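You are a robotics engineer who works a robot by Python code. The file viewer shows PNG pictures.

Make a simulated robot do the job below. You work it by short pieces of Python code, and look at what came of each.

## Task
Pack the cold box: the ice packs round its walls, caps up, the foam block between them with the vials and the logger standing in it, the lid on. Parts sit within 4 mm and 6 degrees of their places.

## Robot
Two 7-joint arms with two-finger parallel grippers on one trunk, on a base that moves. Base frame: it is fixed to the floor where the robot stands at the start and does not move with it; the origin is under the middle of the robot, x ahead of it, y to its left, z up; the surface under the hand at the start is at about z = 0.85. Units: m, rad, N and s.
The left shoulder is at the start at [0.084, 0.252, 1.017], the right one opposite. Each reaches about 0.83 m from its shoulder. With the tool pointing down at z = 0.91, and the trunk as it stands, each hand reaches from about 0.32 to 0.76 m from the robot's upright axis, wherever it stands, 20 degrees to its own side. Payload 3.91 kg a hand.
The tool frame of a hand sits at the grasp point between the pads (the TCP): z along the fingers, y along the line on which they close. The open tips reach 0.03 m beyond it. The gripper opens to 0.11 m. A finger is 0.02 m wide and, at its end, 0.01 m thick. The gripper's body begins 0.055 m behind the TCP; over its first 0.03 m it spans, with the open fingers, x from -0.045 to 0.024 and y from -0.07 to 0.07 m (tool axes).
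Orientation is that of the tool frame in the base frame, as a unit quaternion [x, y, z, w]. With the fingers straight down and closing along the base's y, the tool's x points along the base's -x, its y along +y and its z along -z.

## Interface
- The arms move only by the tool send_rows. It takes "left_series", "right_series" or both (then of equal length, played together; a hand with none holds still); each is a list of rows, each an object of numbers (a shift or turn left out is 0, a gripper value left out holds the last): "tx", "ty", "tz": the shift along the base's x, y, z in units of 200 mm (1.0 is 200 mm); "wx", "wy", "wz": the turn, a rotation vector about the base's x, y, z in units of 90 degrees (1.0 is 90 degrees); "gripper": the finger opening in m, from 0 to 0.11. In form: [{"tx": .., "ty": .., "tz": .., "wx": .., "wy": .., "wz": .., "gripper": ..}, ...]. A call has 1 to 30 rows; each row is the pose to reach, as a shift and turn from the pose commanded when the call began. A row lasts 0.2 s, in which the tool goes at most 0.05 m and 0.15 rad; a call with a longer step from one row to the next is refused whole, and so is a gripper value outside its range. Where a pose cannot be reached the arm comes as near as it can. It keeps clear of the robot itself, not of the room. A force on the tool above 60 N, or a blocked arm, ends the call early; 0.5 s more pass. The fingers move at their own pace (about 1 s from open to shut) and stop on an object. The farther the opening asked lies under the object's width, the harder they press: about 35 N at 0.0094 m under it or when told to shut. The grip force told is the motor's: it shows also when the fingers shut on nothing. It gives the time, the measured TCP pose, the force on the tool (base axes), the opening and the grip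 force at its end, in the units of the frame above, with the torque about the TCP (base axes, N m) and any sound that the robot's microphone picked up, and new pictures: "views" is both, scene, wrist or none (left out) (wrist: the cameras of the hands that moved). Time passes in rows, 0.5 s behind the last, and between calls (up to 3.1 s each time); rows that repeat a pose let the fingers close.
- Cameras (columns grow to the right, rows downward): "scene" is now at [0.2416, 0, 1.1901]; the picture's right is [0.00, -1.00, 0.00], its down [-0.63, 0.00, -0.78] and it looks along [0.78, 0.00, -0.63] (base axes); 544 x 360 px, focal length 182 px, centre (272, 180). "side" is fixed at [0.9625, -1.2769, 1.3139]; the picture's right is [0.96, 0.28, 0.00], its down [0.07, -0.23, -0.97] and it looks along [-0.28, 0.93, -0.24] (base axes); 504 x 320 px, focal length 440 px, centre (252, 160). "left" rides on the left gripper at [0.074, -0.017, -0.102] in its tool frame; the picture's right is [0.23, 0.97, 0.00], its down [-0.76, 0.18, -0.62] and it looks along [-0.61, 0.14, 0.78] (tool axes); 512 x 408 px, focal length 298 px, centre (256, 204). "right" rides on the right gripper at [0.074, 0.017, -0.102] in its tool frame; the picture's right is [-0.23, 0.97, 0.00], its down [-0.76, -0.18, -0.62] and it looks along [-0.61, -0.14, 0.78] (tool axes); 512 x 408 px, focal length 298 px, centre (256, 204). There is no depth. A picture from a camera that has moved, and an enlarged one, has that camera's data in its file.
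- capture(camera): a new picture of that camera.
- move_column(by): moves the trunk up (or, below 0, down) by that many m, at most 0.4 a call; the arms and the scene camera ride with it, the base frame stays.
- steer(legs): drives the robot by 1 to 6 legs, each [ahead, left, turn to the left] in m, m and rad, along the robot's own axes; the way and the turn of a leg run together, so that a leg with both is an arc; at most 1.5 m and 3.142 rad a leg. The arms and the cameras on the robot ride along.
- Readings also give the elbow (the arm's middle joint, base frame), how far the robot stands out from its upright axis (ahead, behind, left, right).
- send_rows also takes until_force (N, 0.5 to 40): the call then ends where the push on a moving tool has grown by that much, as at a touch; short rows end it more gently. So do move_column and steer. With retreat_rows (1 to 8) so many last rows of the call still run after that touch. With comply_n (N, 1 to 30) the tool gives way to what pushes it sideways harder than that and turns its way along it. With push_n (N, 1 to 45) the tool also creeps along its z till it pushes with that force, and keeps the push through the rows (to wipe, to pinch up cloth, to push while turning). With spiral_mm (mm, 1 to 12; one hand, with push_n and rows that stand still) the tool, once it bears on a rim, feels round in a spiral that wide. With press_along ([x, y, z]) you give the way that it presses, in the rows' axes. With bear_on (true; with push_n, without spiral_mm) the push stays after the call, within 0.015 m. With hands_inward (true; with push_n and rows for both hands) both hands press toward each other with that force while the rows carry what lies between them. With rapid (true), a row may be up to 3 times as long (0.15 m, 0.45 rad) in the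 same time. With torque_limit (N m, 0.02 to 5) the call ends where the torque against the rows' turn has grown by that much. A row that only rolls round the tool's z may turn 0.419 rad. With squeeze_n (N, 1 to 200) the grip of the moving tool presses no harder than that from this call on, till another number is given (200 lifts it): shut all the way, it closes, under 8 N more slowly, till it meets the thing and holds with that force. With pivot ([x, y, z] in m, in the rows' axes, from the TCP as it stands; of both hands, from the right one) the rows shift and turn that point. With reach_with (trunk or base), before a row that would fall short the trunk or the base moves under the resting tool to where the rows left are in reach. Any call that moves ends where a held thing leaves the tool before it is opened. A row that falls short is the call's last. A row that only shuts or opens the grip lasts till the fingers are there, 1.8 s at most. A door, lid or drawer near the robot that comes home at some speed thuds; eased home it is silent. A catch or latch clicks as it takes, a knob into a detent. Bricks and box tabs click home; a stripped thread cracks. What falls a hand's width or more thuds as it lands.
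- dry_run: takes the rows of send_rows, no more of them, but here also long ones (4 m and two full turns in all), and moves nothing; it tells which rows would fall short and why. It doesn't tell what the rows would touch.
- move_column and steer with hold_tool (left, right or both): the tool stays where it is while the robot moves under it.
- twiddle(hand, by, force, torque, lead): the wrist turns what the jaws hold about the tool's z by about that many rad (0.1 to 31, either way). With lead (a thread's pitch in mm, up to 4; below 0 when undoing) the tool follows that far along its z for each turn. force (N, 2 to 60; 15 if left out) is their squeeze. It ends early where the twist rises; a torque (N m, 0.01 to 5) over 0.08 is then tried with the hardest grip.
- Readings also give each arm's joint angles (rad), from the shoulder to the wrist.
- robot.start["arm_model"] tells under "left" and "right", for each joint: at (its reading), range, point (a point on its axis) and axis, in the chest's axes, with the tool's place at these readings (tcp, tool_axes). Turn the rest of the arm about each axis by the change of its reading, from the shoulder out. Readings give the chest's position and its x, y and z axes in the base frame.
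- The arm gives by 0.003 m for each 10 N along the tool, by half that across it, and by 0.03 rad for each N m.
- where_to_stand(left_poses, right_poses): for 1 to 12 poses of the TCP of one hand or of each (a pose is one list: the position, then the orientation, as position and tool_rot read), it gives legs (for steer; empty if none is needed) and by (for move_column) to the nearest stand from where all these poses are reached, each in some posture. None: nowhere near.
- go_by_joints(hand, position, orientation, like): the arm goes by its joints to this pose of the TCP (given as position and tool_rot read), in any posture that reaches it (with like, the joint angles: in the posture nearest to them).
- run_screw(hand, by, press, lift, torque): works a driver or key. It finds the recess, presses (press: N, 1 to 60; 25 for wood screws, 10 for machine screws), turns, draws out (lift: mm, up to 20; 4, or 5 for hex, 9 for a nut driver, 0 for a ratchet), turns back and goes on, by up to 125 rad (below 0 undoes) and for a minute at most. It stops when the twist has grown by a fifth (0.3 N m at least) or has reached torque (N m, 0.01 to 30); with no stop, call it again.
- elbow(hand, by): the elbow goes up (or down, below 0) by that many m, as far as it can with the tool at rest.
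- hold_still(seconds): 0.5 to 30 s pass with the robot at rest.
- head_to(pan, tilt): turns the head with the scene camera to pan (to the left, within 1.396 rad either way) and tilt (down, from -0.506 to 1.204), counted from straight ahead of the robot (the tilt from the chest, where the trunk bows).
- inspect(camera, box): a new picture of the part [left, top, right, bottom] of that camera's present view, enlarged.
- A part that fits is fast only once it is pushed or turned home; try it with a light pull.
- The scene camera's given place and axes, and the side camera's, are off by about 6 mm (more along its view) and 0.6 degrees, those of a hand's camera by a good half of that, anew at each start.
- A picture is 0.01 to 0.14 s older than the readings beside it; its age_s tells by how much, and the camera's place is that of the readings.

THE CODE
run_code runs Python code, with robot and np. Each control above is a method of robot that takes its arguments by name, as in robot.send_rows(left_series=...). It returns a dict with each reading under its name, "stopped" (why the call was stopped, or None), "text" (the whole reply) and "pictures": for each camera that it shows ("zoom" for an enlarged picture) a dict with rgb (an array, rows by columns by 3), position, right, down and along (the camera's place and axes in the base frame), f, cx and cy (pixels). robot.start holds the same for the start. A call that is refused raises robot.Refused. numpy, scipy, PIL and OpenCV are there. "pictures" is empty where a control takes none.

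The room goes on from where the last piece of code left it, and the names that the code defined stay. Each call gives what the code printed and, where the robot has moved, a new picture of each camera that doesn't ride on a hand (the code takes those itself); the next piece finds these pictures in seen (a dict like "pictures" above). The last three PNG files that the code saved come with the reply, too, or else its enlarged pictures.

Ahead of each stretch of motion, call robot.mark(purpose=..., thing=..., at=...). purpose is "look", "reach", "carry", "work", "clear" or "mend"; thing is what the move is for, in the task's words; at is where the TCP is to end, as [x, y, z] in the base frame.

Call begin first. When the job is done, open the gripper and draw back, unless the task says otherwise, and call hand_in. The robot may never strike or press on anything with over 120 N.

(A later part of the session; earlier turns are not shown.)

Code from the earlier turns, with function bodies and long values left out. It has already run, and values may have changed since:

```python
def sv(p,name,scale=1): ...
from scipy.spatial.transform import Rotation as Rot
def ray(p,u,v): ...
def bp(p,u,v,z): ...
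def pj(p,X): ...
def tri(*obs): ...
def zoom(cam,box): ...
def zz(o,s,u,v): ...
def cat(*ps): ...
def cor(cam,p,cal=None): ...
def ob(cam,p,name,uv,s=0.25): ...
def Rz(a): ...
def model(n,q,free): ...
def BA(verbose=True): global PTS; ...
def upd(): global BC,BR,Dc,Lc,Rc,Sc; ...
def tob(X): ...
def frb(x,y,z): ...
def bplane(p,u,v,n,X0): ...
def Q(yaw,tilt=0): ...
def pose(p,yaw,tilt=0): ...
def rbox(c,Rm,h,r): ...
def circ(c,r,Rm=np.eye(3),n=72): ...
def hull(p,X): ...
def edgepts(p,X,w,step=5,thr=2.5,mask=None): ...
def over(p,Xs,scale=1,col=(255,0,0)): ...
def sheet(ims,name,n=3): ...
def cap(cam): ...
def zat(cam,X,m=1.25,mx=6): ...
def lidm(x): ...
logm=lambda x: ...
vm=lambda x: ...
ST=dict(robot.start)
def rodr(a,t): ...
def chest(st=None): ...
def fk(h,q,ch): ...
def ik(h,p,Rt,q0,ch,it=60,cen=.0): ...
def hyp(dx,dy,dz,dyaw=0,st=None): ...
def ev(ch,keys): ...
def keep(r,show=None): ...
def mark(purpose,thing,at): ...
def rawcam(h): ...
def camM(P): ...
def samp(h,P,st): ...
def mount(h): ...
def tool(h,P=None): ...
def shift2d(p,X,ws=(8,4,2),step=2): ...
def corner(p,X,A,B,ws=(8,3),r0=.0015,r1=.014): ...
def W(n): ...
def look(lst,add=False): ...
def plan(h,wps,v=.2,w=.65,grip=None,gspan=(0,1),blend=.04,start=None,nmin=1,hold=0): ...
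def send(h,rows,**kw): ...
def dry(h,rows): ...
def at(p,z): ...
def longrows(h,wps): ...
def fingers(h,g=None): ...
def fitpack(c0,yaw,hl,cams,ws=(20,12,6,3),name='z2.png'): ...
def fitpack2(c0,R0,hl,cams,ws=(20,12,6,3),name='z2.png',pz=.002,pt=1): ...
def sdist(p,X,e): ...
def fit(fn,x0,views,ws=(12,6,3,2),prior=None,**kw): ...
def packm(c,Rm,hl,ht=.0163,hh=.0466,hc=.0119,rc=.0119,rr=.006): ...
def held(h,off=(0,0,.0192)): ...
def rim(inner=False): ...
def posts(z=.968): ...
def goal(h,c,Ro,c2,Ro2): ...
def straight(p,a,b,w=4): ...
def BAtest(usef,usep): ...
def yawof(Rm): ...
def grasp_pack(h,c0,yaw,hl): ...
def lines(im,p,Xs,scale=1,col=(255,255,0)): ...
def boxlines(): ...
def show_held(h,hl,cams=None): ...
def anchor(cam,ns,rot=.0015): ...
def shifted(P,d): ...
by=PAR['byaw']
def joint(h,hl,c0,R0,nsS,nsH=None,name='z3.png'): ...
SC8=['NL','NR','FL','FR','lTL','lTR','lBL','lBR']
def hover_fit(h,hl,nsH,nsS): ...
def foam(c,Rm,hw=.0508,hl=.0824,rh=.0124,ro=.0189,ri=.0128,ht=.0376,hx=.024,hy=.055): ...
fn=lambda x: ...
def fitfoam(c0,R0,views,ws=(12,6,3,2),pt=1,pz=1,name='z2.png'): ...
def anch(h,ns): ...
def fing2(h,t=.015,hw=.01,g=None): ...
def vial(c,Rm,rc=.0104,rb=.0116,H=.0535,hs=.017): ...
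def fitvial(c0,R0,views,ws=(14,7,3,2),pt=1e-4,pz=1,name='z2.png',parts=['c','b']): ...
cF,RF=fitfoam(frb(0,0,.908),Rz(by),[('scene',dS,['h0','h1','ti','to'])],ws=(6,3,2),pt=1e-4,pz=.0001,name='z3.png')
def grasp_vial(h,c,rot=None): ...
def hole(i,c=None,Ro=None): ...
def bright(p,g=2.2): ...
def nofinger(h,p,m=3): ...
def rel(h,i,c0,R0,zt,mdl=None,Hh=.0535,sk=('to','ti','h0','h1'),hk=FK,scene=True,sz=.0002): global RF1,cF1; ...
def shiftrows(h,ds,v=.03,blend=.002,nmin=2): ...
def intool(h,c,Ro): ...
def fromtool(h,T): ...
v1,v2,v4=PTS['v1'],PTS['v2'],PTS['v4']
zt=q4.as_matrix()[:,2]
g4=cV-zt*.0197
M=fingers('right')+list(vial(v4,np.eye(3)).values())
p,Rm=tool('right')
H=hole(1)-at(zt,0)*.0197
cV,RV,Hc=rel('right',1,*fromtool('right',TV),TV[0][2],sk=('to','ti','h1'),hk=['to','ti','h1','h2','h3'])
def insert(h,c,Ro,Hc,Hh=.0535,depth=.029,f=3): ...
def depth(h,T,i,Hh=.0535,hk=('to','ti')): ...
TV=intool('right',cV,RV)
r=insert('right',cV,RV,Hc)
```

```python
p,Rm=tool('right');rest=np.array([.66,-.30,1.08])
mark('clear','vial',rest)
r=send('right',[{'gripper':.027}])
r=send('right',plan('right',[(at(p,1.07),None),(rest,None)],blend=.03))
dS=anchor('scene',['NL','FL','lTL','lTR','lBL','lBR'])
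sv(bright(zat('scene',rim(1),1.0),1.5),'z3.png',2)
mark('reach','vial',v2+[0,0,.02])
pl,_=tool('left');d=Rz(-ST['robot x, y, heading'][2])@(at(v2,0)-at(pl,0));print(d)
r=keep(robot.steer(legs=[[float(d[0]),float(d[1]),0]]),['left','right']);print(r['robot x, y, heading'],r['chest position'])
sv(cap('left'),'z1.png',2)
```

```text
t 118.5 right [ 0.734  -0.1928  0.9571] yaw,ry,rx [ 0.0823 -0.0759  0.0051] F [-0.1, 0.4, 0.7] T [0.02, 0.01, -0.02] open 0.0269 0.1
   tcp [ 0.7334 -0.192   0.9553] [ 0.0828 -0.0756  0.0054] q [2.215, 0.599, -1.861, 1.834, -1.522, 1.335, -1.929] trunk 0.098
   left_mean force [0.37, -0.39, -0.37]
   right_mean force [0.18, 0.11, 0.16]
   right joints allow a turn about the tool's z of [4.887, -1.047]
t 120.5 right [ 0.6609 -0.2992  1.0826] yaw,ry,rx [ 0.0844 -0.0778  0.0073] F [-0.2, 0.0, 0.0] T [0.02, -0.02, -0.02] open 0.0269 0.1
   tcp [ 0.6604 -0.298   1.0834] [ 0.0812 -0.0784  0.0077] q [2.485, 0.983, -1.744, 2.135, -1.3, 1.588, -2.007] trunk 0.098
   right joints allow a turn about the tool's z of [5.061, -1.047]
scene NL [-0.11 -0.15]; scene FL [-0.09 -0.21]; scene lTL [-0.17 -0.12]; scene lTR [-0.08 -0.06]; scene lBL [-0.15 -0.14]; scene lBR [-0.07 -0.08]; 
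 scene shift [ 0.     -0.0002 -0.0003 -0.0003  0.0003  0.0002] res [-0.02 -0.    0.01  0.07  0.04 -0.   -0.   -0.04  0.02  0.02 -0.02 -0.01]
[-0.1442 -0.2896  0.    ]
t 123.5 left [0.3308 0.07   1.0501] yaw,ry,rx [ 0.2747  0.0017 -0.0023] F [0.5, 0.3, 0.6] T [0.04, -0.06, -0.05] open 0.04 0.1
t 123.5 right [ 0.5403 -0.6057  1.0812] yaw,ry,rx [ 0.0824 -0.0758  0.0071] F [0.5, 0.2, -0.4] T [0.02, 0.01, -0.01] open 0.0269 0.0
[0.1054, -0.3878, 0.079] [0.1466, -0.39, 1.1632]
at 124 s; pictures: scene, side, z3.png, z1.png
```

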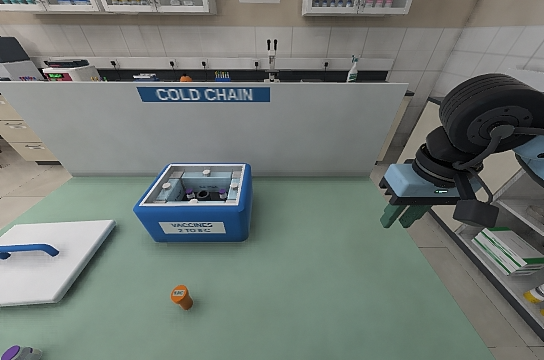

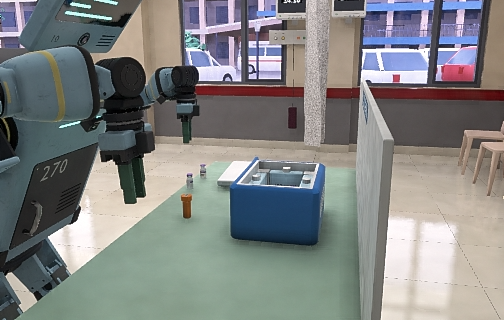

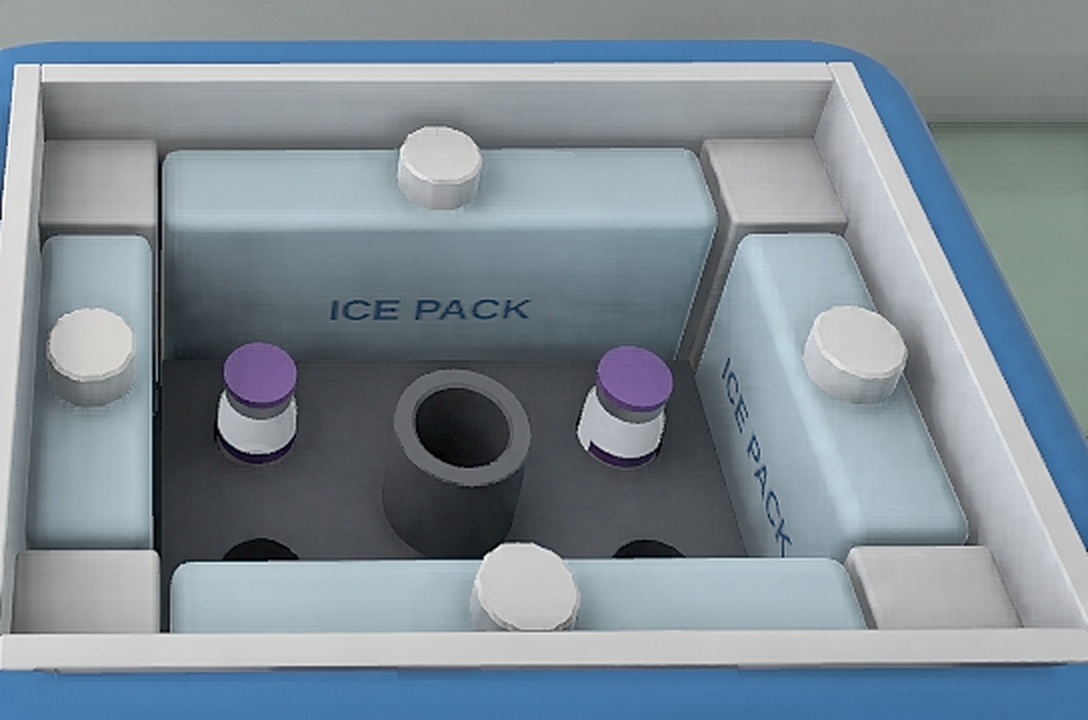

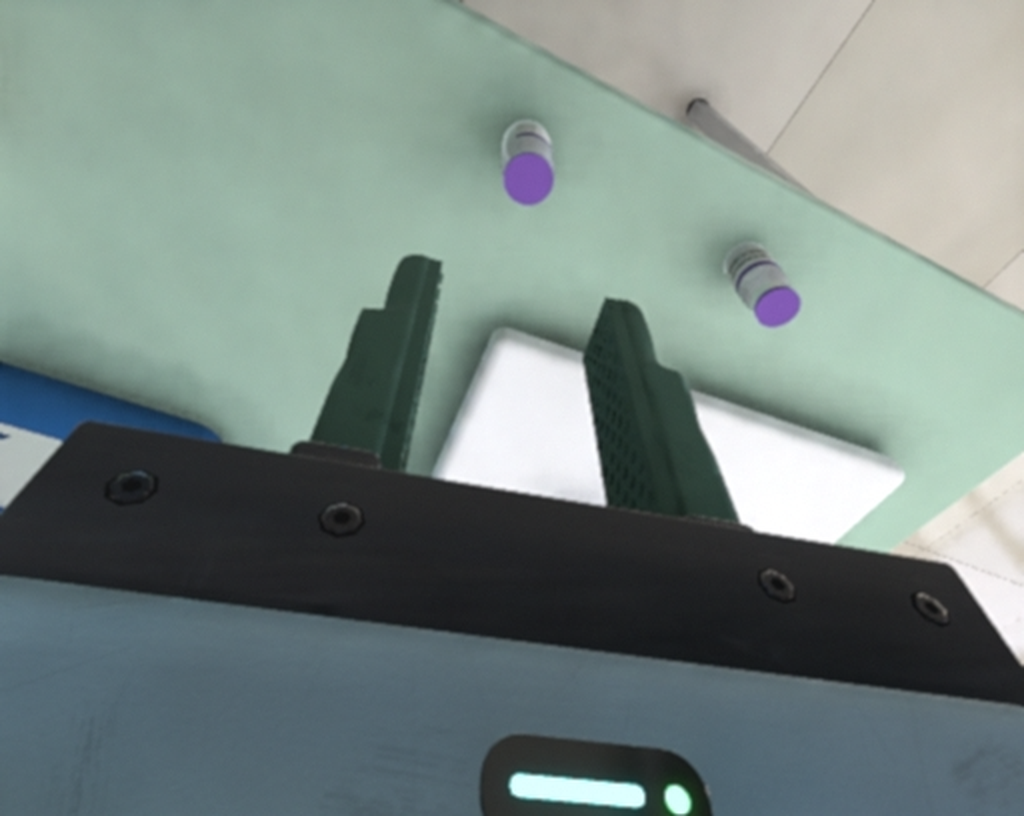

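```python
cV,_=fitvial(v2,np.eye(3),[('left',None)],ws=(20,10,4,2),pz=.0001);assert np.linalg.norm(cV-v2)<.005
mark('reach','vial',cV+[0,0,.02])
r=send('left',plan('left',[(cV+[0,0,.04],None)],v=.15))
cV,_=fitvial(cV,np.eye(3),[('left',None)],ws=(20,10,4,2));assert np.linalg.norm(cV-v2)<.005
o=grasp_vial('left',cV)
p,Rm=tool('left');H=hole(3);TV=(np.array([o[0],0,o[2]]),Rm.T)
mark('carry','vial',at(H,.957))
mid=at(p+(H-p)*.45,1.09)
r=send('left',plan('left',[(at(p,1.0),None),(mid,None),(at(H,1.09),Q(by)),(at(H,1.002),None)],v=.18,blend=[.04,.05,.025]))
sv(bright(cap('left'),1.5),'z3.png',2)
cV,RV,Hc=rel('left',3,*fromtool('left',TV),TV[0][2],hk=['to','ti','h2','h3'],scene=False)
```

```text
vial [0.3317 0.0753 0.9   ] up [ 0. -0.  1.] 0.33350602296386 235
t 125.2 left [0.3339 0.0792 0.9384] yaw,ry,rx [ 0.2748  0.0034 -0.0045] F [-0.2, -0.2, 0.7] T [0.0, -0.03, 0.01] open 0.04 0.1
   tcp [0.3331 0.0778 0.9382] [ 0.2758  0.0003 -0.002 ] q [2.192, 1.894, -1.82, 2.402, 1.48, -1.564, 0.71] trunk 0.098
   left joints allow a turn about the tool's z of [3.665, -2.269]
vial [0.3319 0.0756 0.9001] up [ 0. -0.  1.] 0.25723800227467564 229
t 126.4 left [0.333  0.0762 0.9205] yaw,ry,rx [ 0.2748  0.0034 -0.0045] F [0.8, -0.2, 0.0] T [-0.01, 0.03, 0.04] open 0.04 0.0
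   tcp [0.3316 0.0754 0.9218] [ 0.2775  0.0024 -0.0028] q [2.157, 1.888, -1.861, 2.402, 1.435, -1.506, 0.721] trunk 0.098
   left joints allow a turn about the tool's z of [3.665, -2.269]
vial [0.3314 0.075  0.9015] up [ 0. -0.  1.] 0.26849603625385043 229
in tool [ 0.0002 -0.0002  0.0204]
t 127.8 left [0.333  0.0761 0.9204] yaw,ry,rx [ 0.2748  0.0034 -0.0045] F [0.8, -0.6, -0.2] T [-0.01, 0.0, -0.01] open 0.0201 13.2
   tcp [0.3316 0.0753 0.9217] [ 0.2773  0.0026 -0.0029] q [2.157, 1.888, -1.861, 2.402, 1.433, -1.506, 0.721] trunk 0.098
   left_mean force [-0.13, -0.02, 0.07]
   right_mean force [0.11, -0.03, -0.07]
   left joints allow a turn about the tool's z of [3.665, -2.269]
t 132.2 left [ 0.689  -0.1957  1.0029] yaw,ry,rx [ 0.08   -0.0039  0.0022] F [-0.7, 0.6, -0.1] T [-0.02, -0.01, -0.08] open 0.0201 13.5
   tcp [ 0.6869 -0.1976  1.0015] [ 0.0809 -0.0041  0.0028] q [2.136, 0.421, -1.672, 1.286, 1.691, -1.557, 0.855] trunk 0.098
   left joints allow a turn about the tool's z of [3.84, -2.094]
foam(hand) [-0.003  -0.0008  0.9068] -0.0025904460346368174 0.4001141489446667 553
in tool [ 0.0014 -0.0002  0.018 ] up [-0.0185 -0.0087  0.9998] bottom-hole [0.0011 0.0007 0.0232] top-hole [0.0001 0.0002 0.0766] 0.25 254
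in tool [ 0.0014 -0.0002  0.018 ] up [-0.0184 -0.0087  0.9998] bottom-hole [0.0011 0.0007 0.0231] top-hole [0.0001 0.0002 0.0766] 0.25 254
at 132 s; pictures: scene, side, z3.png, z2.png, z1.png
```

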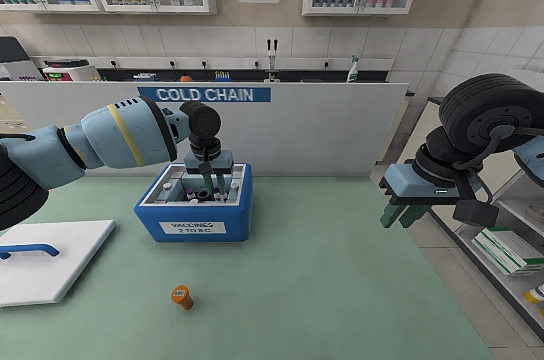

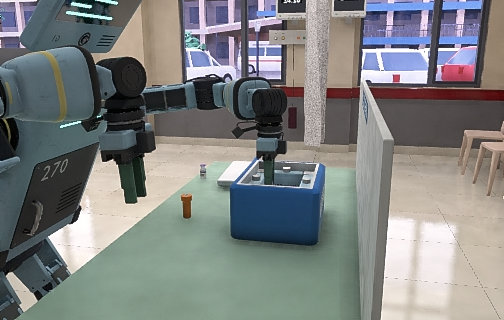

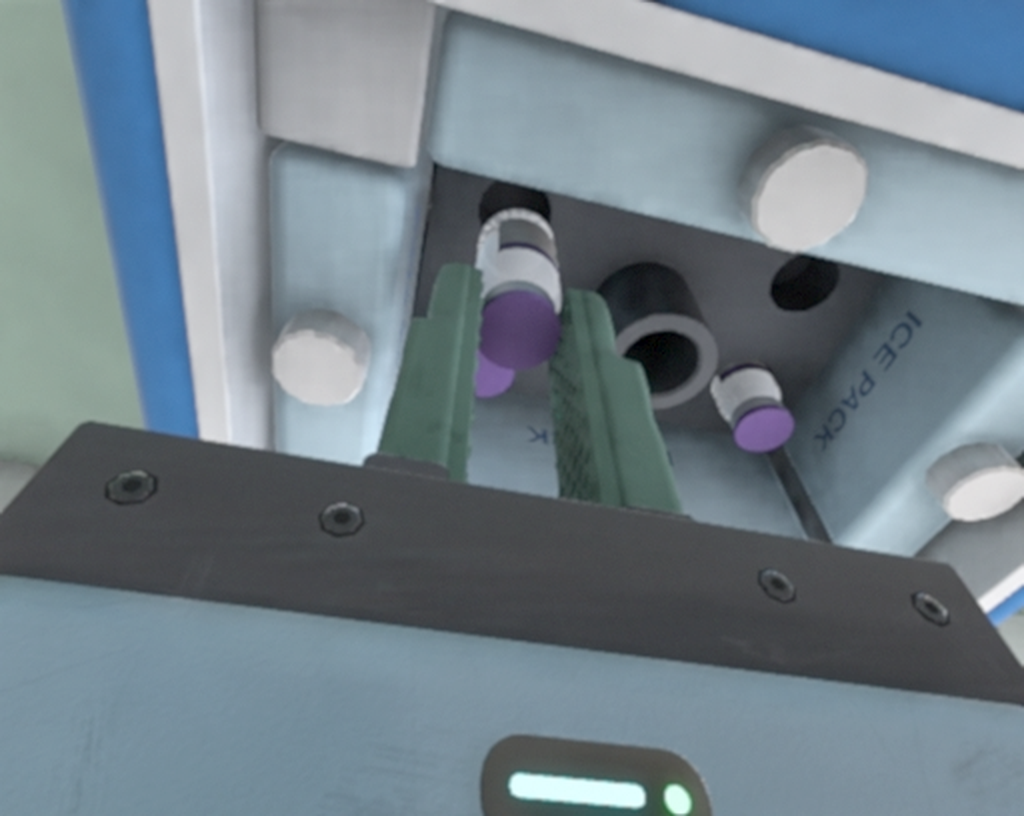

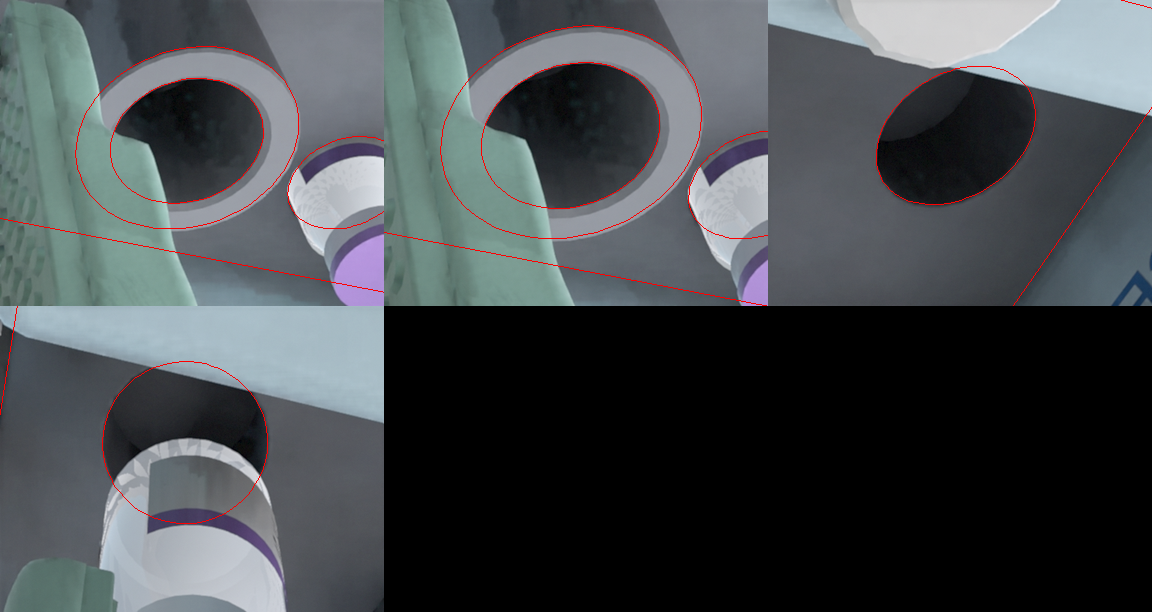

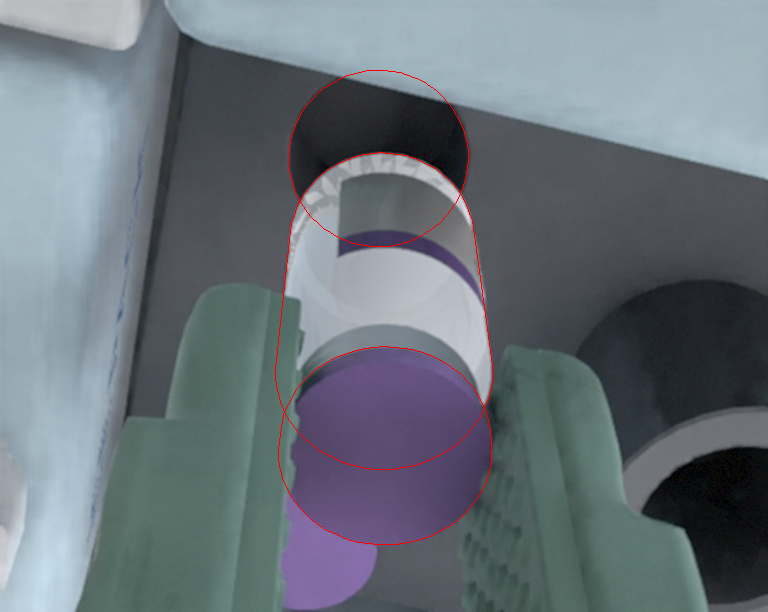

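```python
def debias(Ro,Rg):
    u=Ro[:,2].copy();u[0]=.3*u[0]+.7*Rg[0,2];return Rot.from_rotvec([-u[1],u[0],0]).as_matrix()
Rg=fromtool('left',TV)[1];print(Rg[:,2]);RV=debias(RV,Rg);print(cV-RV[:,2]*.0535-Hc)
TV=intool('left',cV,RV)
r=insert('left',cV,RV,Hc)
d=depth('left',TV,3,hk=('to','ti','h2'))
```

```text
[-0.0072 -0.0051  1.    ]
[0.0006 0.0007 0.0231]
STOPPED: stopped in row 14 (left hand): the force on the tool changed by as much as was asked; the commanded pose now lies on the row's line, as far along as the tool got
t 135.6 left [ 0.6854 -0.197   0.9548] yaw,ry,rx [ 0.08   -0.0039  0.0022] F [-0.2, 0.7, -0.3] T [0.02, -0.02, -0.03] open 0.0201 13.7
   tcp [ 0.6852 -0.1984  0.9558] [ 0.0796 -0.0031  0.0028] q [2.059, 0.428, -1.684, 1.306, 1.635, -1.494, 0.871] trunk 0.098
   left joints allow a turn about the tool's z of [3.84, -2.094]
   stopped in row 14 (left hand) the force on the tool changed by as much as was asked; the commanded pose now lies on the row's line, as far along as the tool got
foam [ 0.7058 -0.1416  0.9077] box [-0.0023 -0.0006  0.9077] yaw-by 0.0012974235811468865 up [ 0. -0.  1.] 0.5799024588939146 148
depth by tool [-0.002  -0.0003 -0.0235]
at 136 s; pictures: scene, side, z3.png, z1.png
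```

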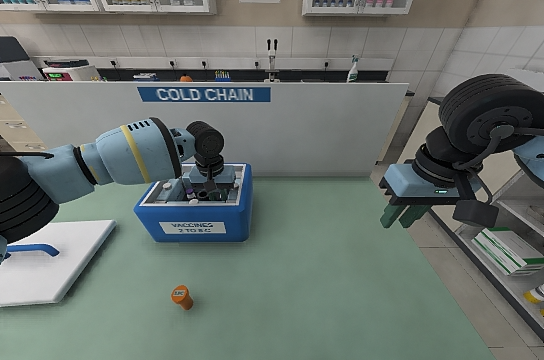

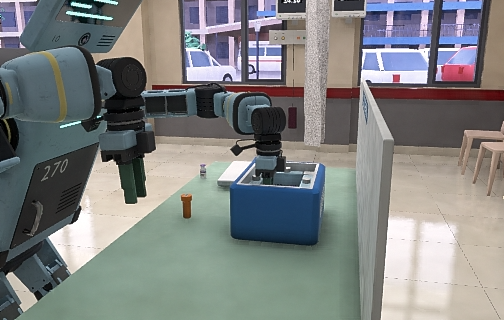

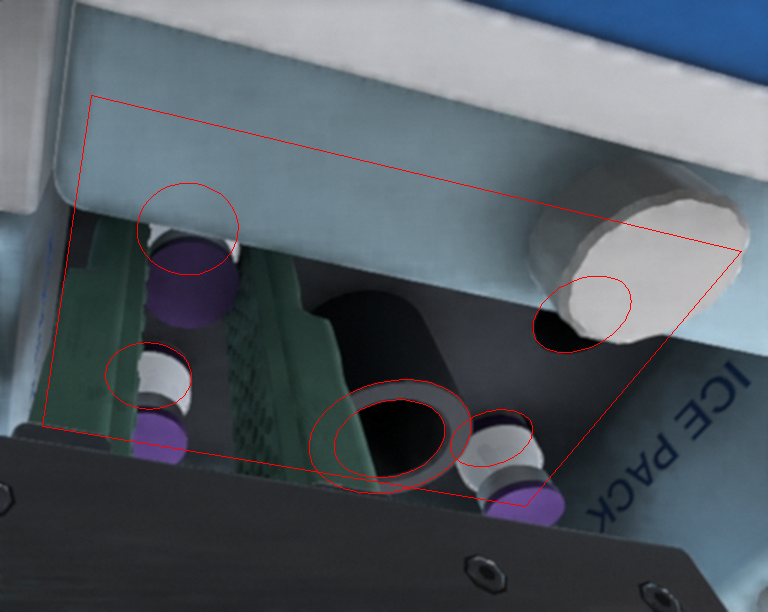

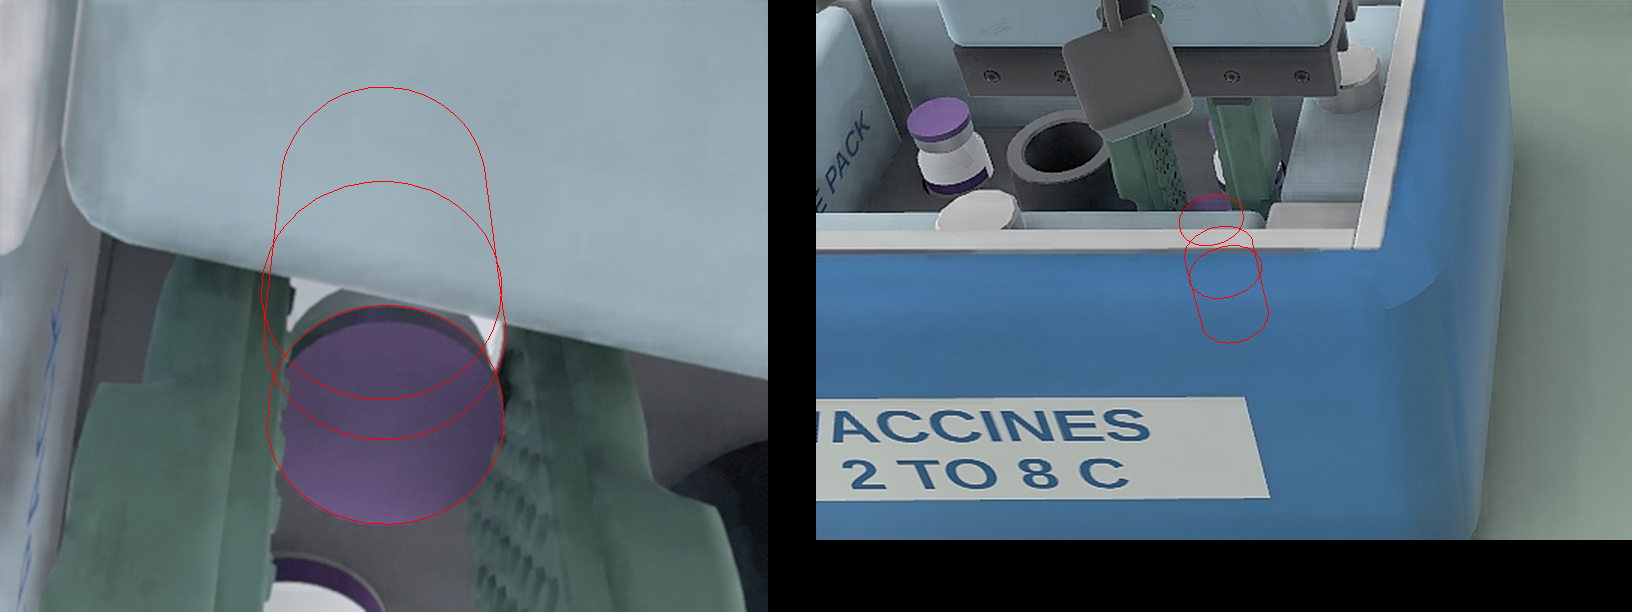

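```python
p,Rm=tool('left')
mark('clear','vial',at(p,1.06))
r=send('left',[{'gripper':.027}])
mark('reach','vial',v1+[0,0,.02])
r=send('left',plan('left',[(at(p,1.065),None),(at(p+(v1-p)*.45,1.065),None),(at(v1,1.0),Q(by+.2)),(v1+[0,0,.042],None)],v=.22,blend=[.03,.05,.04],grip=.04,gspan=(.35,1)))
cV,_=fitvial(v1,np.eye(3),[('left',None)],ws=(24,10,4,2));assert np.linalg.norm(cV-v1)<.005
sv(cap('left'),'z1.png');sv(bright(zat('scene',rim(1),1.0),1.5),'z3.png',2)
```

```text
t 136.3 left [ 0.6853 -0.1971  0.9547] yaw,ry,rx [ 0.078  -0.0039  0.0022] F [-0.1, 0.5, 0.4] T [-0.02, 0.01, 0.01] open 0.0269 0.1
   tcp [ 0.6852 -0.1985  0.9557] [ 0.0793 -0.0032  0.003 ] q [2.059, 0.428, -1.684, 1.307, 1.635, -1.494, 0.871] trunk 0.098
   left_mean force [0.17, 0.18, 0.16]
   right_mean force [-0.29, 0.06, 0.16]
   left joints allow a turn about the tool's z of [3.84, -2.094]
t 140.4 left [0.3258 0.2119 0.9435] yaw,ry,rx [ 0.2748  0.0012 -0.0062] F [-0.5, 0.6, -0.8] T [0.03, 0.01, 0.01] open 0.0402 0.1
   tcp [0.3266 0.2099 0.9433] [ 0.2781  0.0001 -0.0049] q [2.208, 1.967, -1.763, 2.014, 1.503, -1.595, 0.25] trunk 0.098
   left joints allow a turn about the tool's z of [3.142, -2.618]
vial [0.3259 0.2102 0.901 ] up [ 0. -0.  1.] 0.25646356463733966 222
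at 140 s; pictures: scene, side, z2.png, z1.png, z3.png
```

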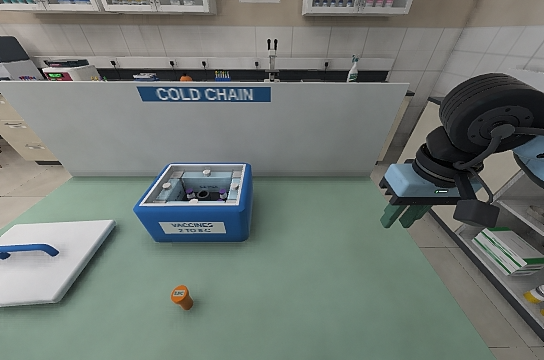

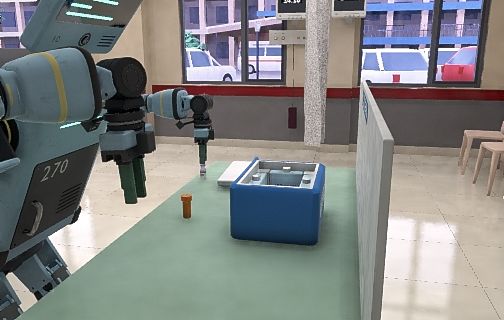

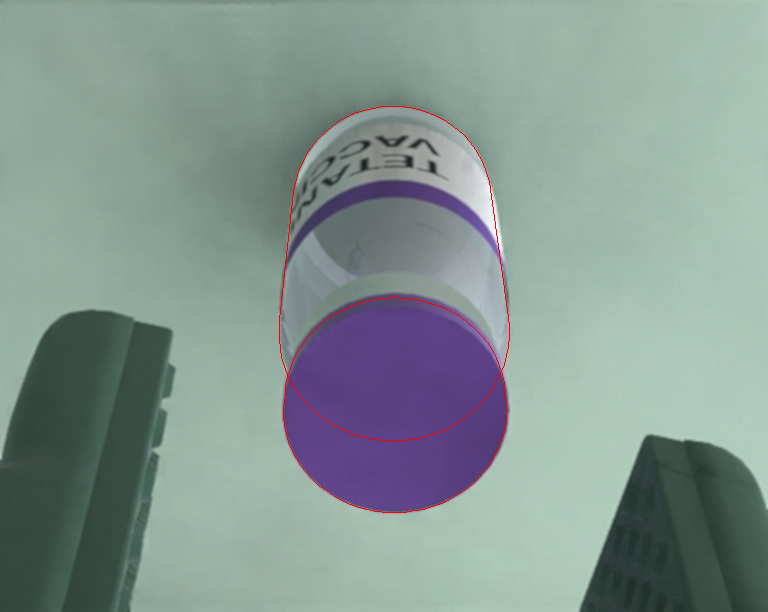

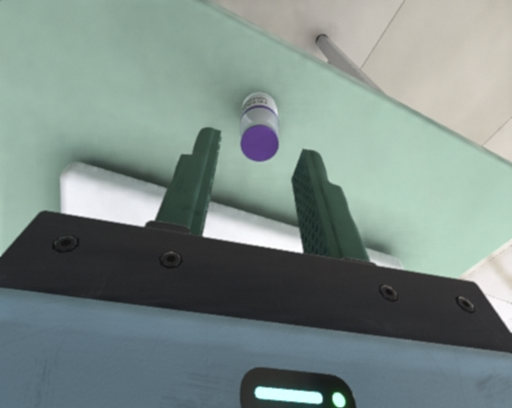

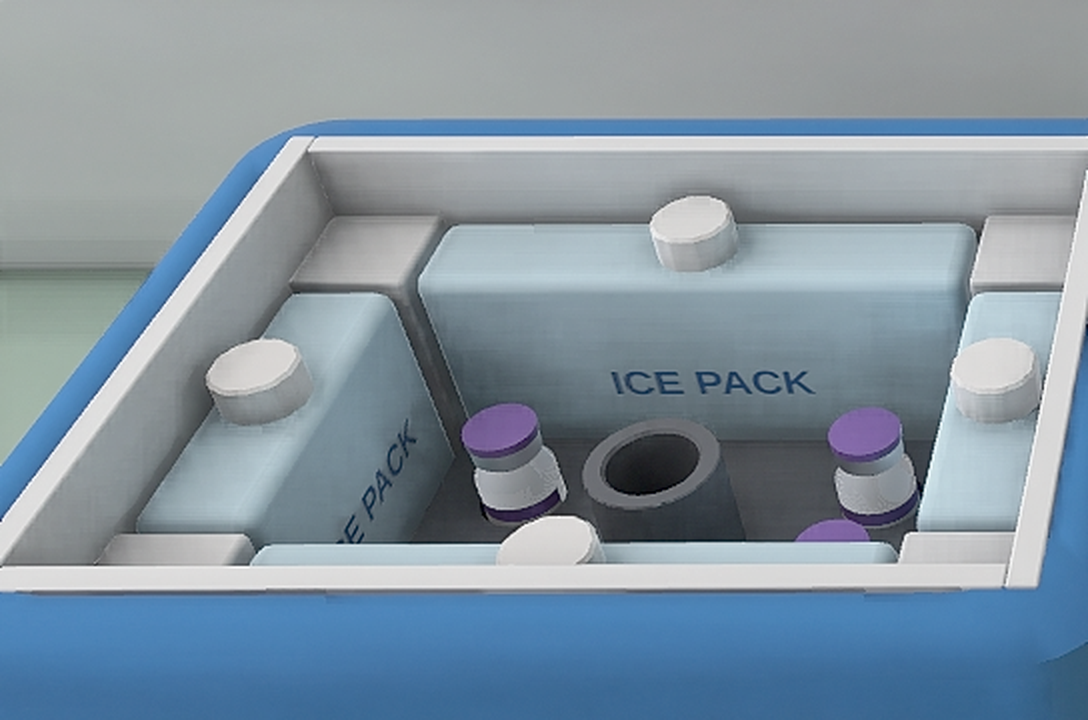

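```python
dS=anchor('scene',SC8)
fitfoam(frb(0,0,.908),RF,[('scene',dS,['ti','to'])],ws=(6,3,2),pt=1e-5,pz=.00003,name='z3.png')
o=grasp_vial('left',cV)
p,Rm=tool('left');H=hole(2);TV=(np.array([o[0],0,o[2]]),Rm.T)
mark('carry','vial',at(H,.957))
mid=at(p+(H-p)*.45,1.09)
r=send('left',plan('left',[(at(p,1.02),None),(mid,None),(at(H,1.09),Q(by)),(at(H,1.0),None)],v=.18,blend=[.04,.05,.025]))
sv(bright(cap('left'),1.5),'z3.png',2)
cV,RV,Hc=rel('left',2,*fromtool('left',TV),TV[0][2],hk=['to','ti','h2'],scene=False)
Rg=fromtool('left',TV)[1];print(Rg[:,2]);RV=debias(RV,Rg);print(cV-RV[:,2]*.0535-Hc)
```

```text
scene NL [-0.01 -0.13]; scene NR [0.2  0.08]; scene FL [ 0.05 -0.17]; scene FR [ 0.22 -0.15]; scene lTL [-0.21  0.06]; scene lTR [0.12 0.12]; scene lBL [-0.21  0.06]; scene lBR [0.1  0.15]; 
 scene shift [ 0.0008  0.0006 -0.0006 -0.0005 -0.0001  0.0006] res [-0.08  0.09 -0.08 -0.04 -0.03  0.08 -0.08  0.11  0.15 -0.05 -0.04 -0.06  0.15 -0.03 -0.04 -0.06]
foam [ 0.707  -0.1406  0.908 ] box [-0.001   0.0003  0.908 ] yaw-by 0.054019492760831 up [ 0. -0.  1.] 0.4083452559004854 117
t 141.5 left [0.3255 0.2112 0.9208] yaw,ry,rx [ 0.2747  0.0014 -0.0042] F [0.6, -0.5, -0.9] T [0.0, 0.02, -0.01] open 0.0402 0.0
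   tcp [0.3262 0.2094 0.921 ] [ 0.279   0.0009 -0.0034] q [2.178, 1.963, -1.815, 2.007, 1.48, -1.518, 0.25] trunk 0.098
   left joints allow a turn about the tool's z of [3.142, -2.793]
vial [0.3253 0.2093 0.9013] up [-0.    -0.003  1.   ] 0.2710243616033381 227
in tool [0.0009 0.0002 0.0197]
t 143.1 left [0.3255 0.2112 0.9209] yaw,ry,rx [ 0.2747  0.0014 -0.0042] F [-0.5, 0.3, 0.4] T [0.0, 0.04, 0.02] open 0.0202 13.3
   tcp [0.3262 0.2094 0.921 ] [ 0.2787  0.0007 -0.0033] q [2.178, 1.963, -1.815, 2.007, 1.48, -1.518, 0.25] trunk 0.098
   left_mean force [0.03, -0.06, 0.18]
   right_mean force [-0.05, 0.14, 0.06]
   left joints allow a turn about the tool's z of [3.142, -2.793]
t 147.6 left [ 0.6805 -0.0858  1.0005] yaw,ry,rx [ 0.08   -0.0001 -0.002 ] F [-0.2, 0.4, -0.8] T [-0.01, 0.01, -0.02] open 0.0202 13.6
   tcp [ 0.6801 -0.0862  0.9994] [ 0.0826  0.0002 -0.0017] q [2.087, 0.649, -1.597, 1.332, 1.628, -1.607, 0.681] trunk 0.098
   left joints allow a turn about the tool's z of [3.665, -2.269]
foam(hand) [-0.0022  0.0011  0.908 ] -0.010144036463827999 0.3403393792625167 579
in tool [ 0.0023 -0.0003  0.0176] up [-0.0135 -0.0117  0.9998] bottom-hole [0.0003 0.0009 0.0204] top-hole [-0.0004  0.0002  0.0739] 0.24 261
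in tool [ 0.0023 -0.0003  0.0176] up [-0.0134 -0.0118  0.9998] bottom-hole [0.0003 0.0009 0.0204] top-hole [-0.0004  0.0002  0.0739] 0.24 261
[-0.0011 -0.0014  1.    ]
[-0.0001  0.0009  0.0204]
at 148 s; pictures: scene, side, z3.png, z2.png, z1.png
```

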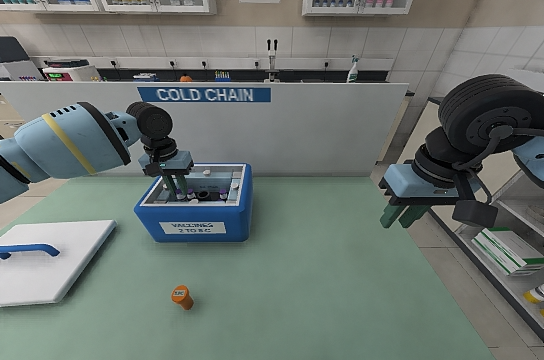

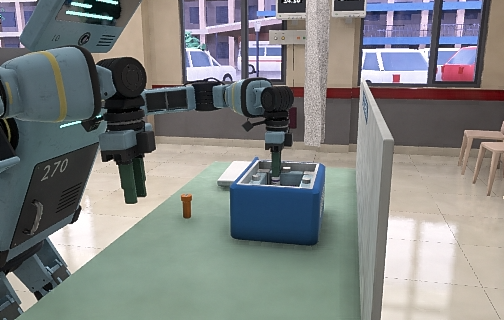

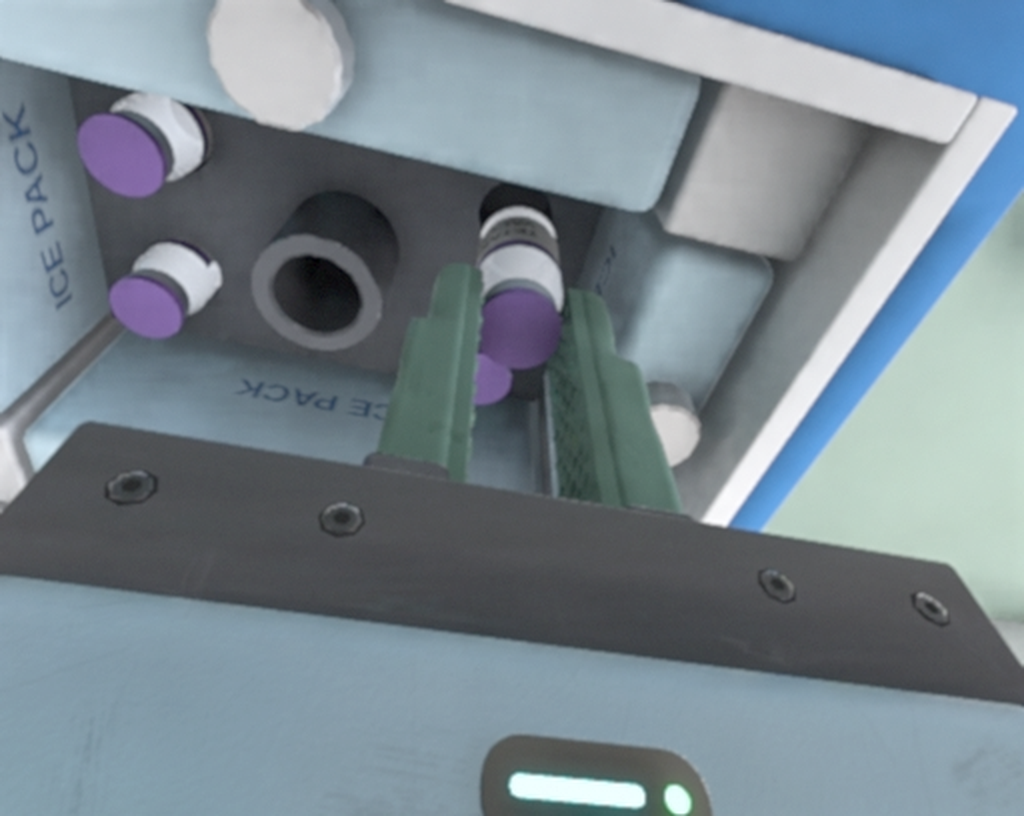

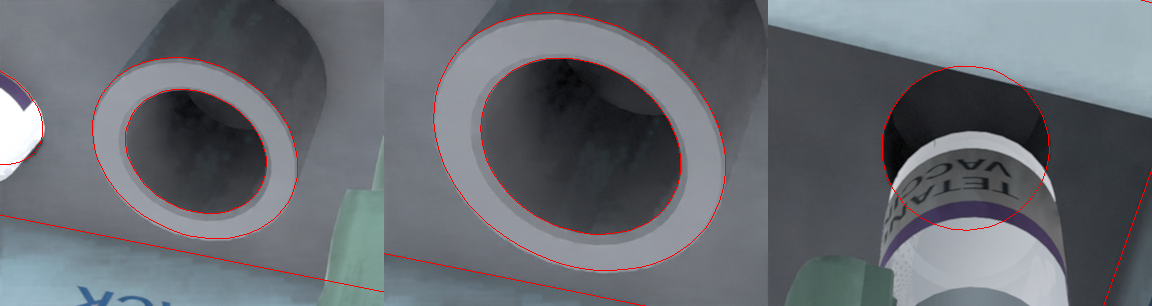

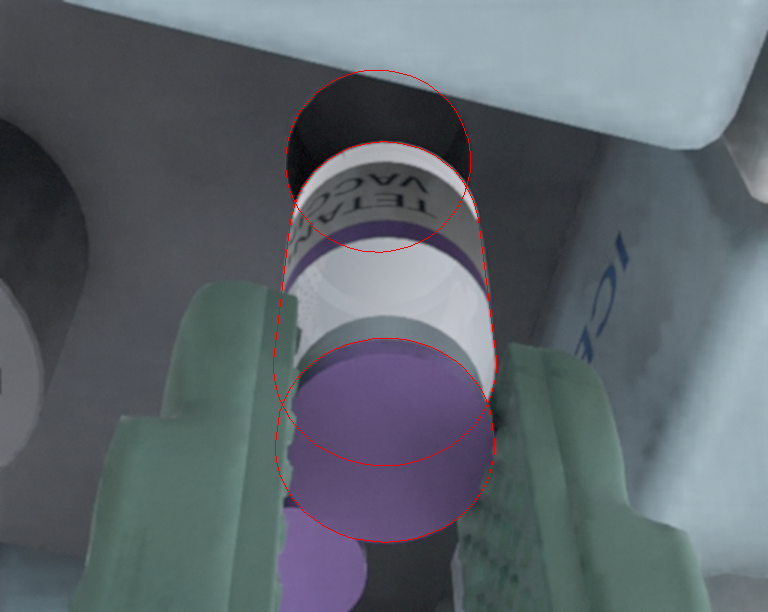

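```python
TV=intool('left',cV,RV)
r=insert('left',cV,RV,Hc)
d=depth('left',TV,2,hk=('to','ti'))
assert tool('left')[0][2]<.959 and d[2]<-.021
p,Rm=tool('left');lg=PTS['log']
new=look([('scene',['log'])])
mark('clear','vial',at(p,1.06))
r=send('left',[{'gripper':.0265}])
mark('reach','logger',lg+[0,0,.019])
r=send('left',plan('left',[(at(p,1.06),None),(at(lg,1.06),None),(lg+[0,0,.045],None)],v=.2,blend=[.03,.05],grip=.05,gspan=(.35,1)))
def logger(c,Rm,rh=.0159,hh=.0135,rb=.0119,H=.0668):
    c=np.array(c);u=Rm[:,2]
    return {'c':np.vstack([circ(c-u*.0008,rh,Rm),circ(c-u*hh,rh,Rm)]),'b':np.vstack([circ(c-u*.03,rb,Rm),circ(c-u*(H-.001),rb,Rm)])}
dS=anchor('scene',SC8)
fn=lambda x:logger(x[:3],np.eye(3),*x[3:]);x0=[*lg,*logger.__defaults__];allM=np.vstack(list(fn(x0).values()))
vs=[(shifted(zat('scene',allM,1.4),dS),['c','b']),(zat('side',allM,1.4),['c','b'])]
x,e,m=fit(fn,x0,vs,ws=(6,3,2),step=2);print('fixed cams',x,e);xL=x
vh=zat('left',allM,1.5)
y,e,m=fit(lambda y:fn(np.r_[y,x[3:]]),x[:3],[(vh,['c','b'])],ws=(24,10,4,2),step=3);print('hand',y,e)
sheet([over(p_,fn(x).values()) for p_,_ in vs]+[over(vh,fn(np.r_[y,x[3:]]).values())],'z2.png')
sv(bright(zat('scene',rim(1),1.0),1.5),'z3.png',2)
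```

```text
STOPPED: stopped in row 15 (left hand): the force on the tool changed by as much as was asked; the commanded pose now lies on the row's line, as far along as the tool got
t 151.0 left [ 0.6781 -0.0857  0.9549] yaw,ry,rx [ 0.08  0.   -0.  ] F [0.2, 0.0, 0.3] T [0.03, 0.03, 0.01] open 0.0202 13.7
   tcp [ 0.6776 -0.0868  0.9556] [ 0.0811  0.0002 -0.0005] q [2.009, 0.658, -1.604, 1.349, 1.581, -1.541, 0.691] trunk 0.097
   left joints allow a turn about the tool's z of [3.665, -2.269]
   stopped in row 15 (left hand) the force on the tool changed by as much as was asked; the commanded pose now lies on the row's line, as far along as the tool got
foam [ 0.7052 -0.14    0.9078] box [-0.0029  0.001   0.9078] yaw-by 0.15322987409500438 up [ 0. -0.  1.] 0.47192957778644007 169
depth by tool [ 0.0062  0.0057 -0.0233]
scene log [-0.04  0.05]; t 151.6 left [ 0.6801 -0.0857  0.9566] yaw,ry,rx [ 0.08    0.0019 -0.0021] F [1.1, 0.4, 0.4] T [-0.02, -0.02, 0.01] open 0.0267 0.1
   tcp [ 0.6798 -0.089   0.9548] [ 0.0814  0.0007 -0.0013] q [2.009, 0.654, -1.604, 1.344, 1.581, -1.541, 0.688] trunk 0.097
   left_mean force [-0.09, -0.09, 0.0]
   right_mean force [-0.01, -0.12, -0.22]
   left joints allow a turn about the tool's z of [3.665, -2.269]
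t 154.5 left [ 0.439  -0.1779  0.9598] yaw,ry,rx [0.08   0.0061 0.0018] F [-0.2, 1.0, -0.5] T [0.0, -0.02, -0.01] open 0.05 0.1
   tcp [ 0.4375 -0.1797  0.9591] [0.0807 0.0037 0.0033] q [2.037, 0.878, -1.621, 2.367, 1.566, -1.541, 1.485] trunk 0.097
   left joints allow a turn about the tool's z of [4.363, -1.396]
scene NL [1.48 0.54]; scene NR [0.21 0.1 ]; scene FL [ 0.07 -0.17]; scene FR [ 0.22 -0.15]; scene lTL [-0.17  0.  ]; scene lTR [0.11 0.02]; scene lBL [-0.16  0.02]; scene lBR [0.12 0.12]; 
 scene shift [ 0.0004  0.0003 -0.      0.0001  0.0002  0.0002] res [-1.37 -0.48 -0.07 -0.04  0.03  0.18 -0.09  0.17  0.28  0.06  0.02  0.05  0.27  0.04  0.01 -0.06]
fixed cams [ 0.44   -0.1807  0.9158  0.0157  0.0144  0.0118  0.0671] 0.288226556093349
hand [ 0.438  -0.1811  0.9157] 0.3890170793507366
at 155 s; pictures: scene, side, z1.png, z2.png, z3.png
```

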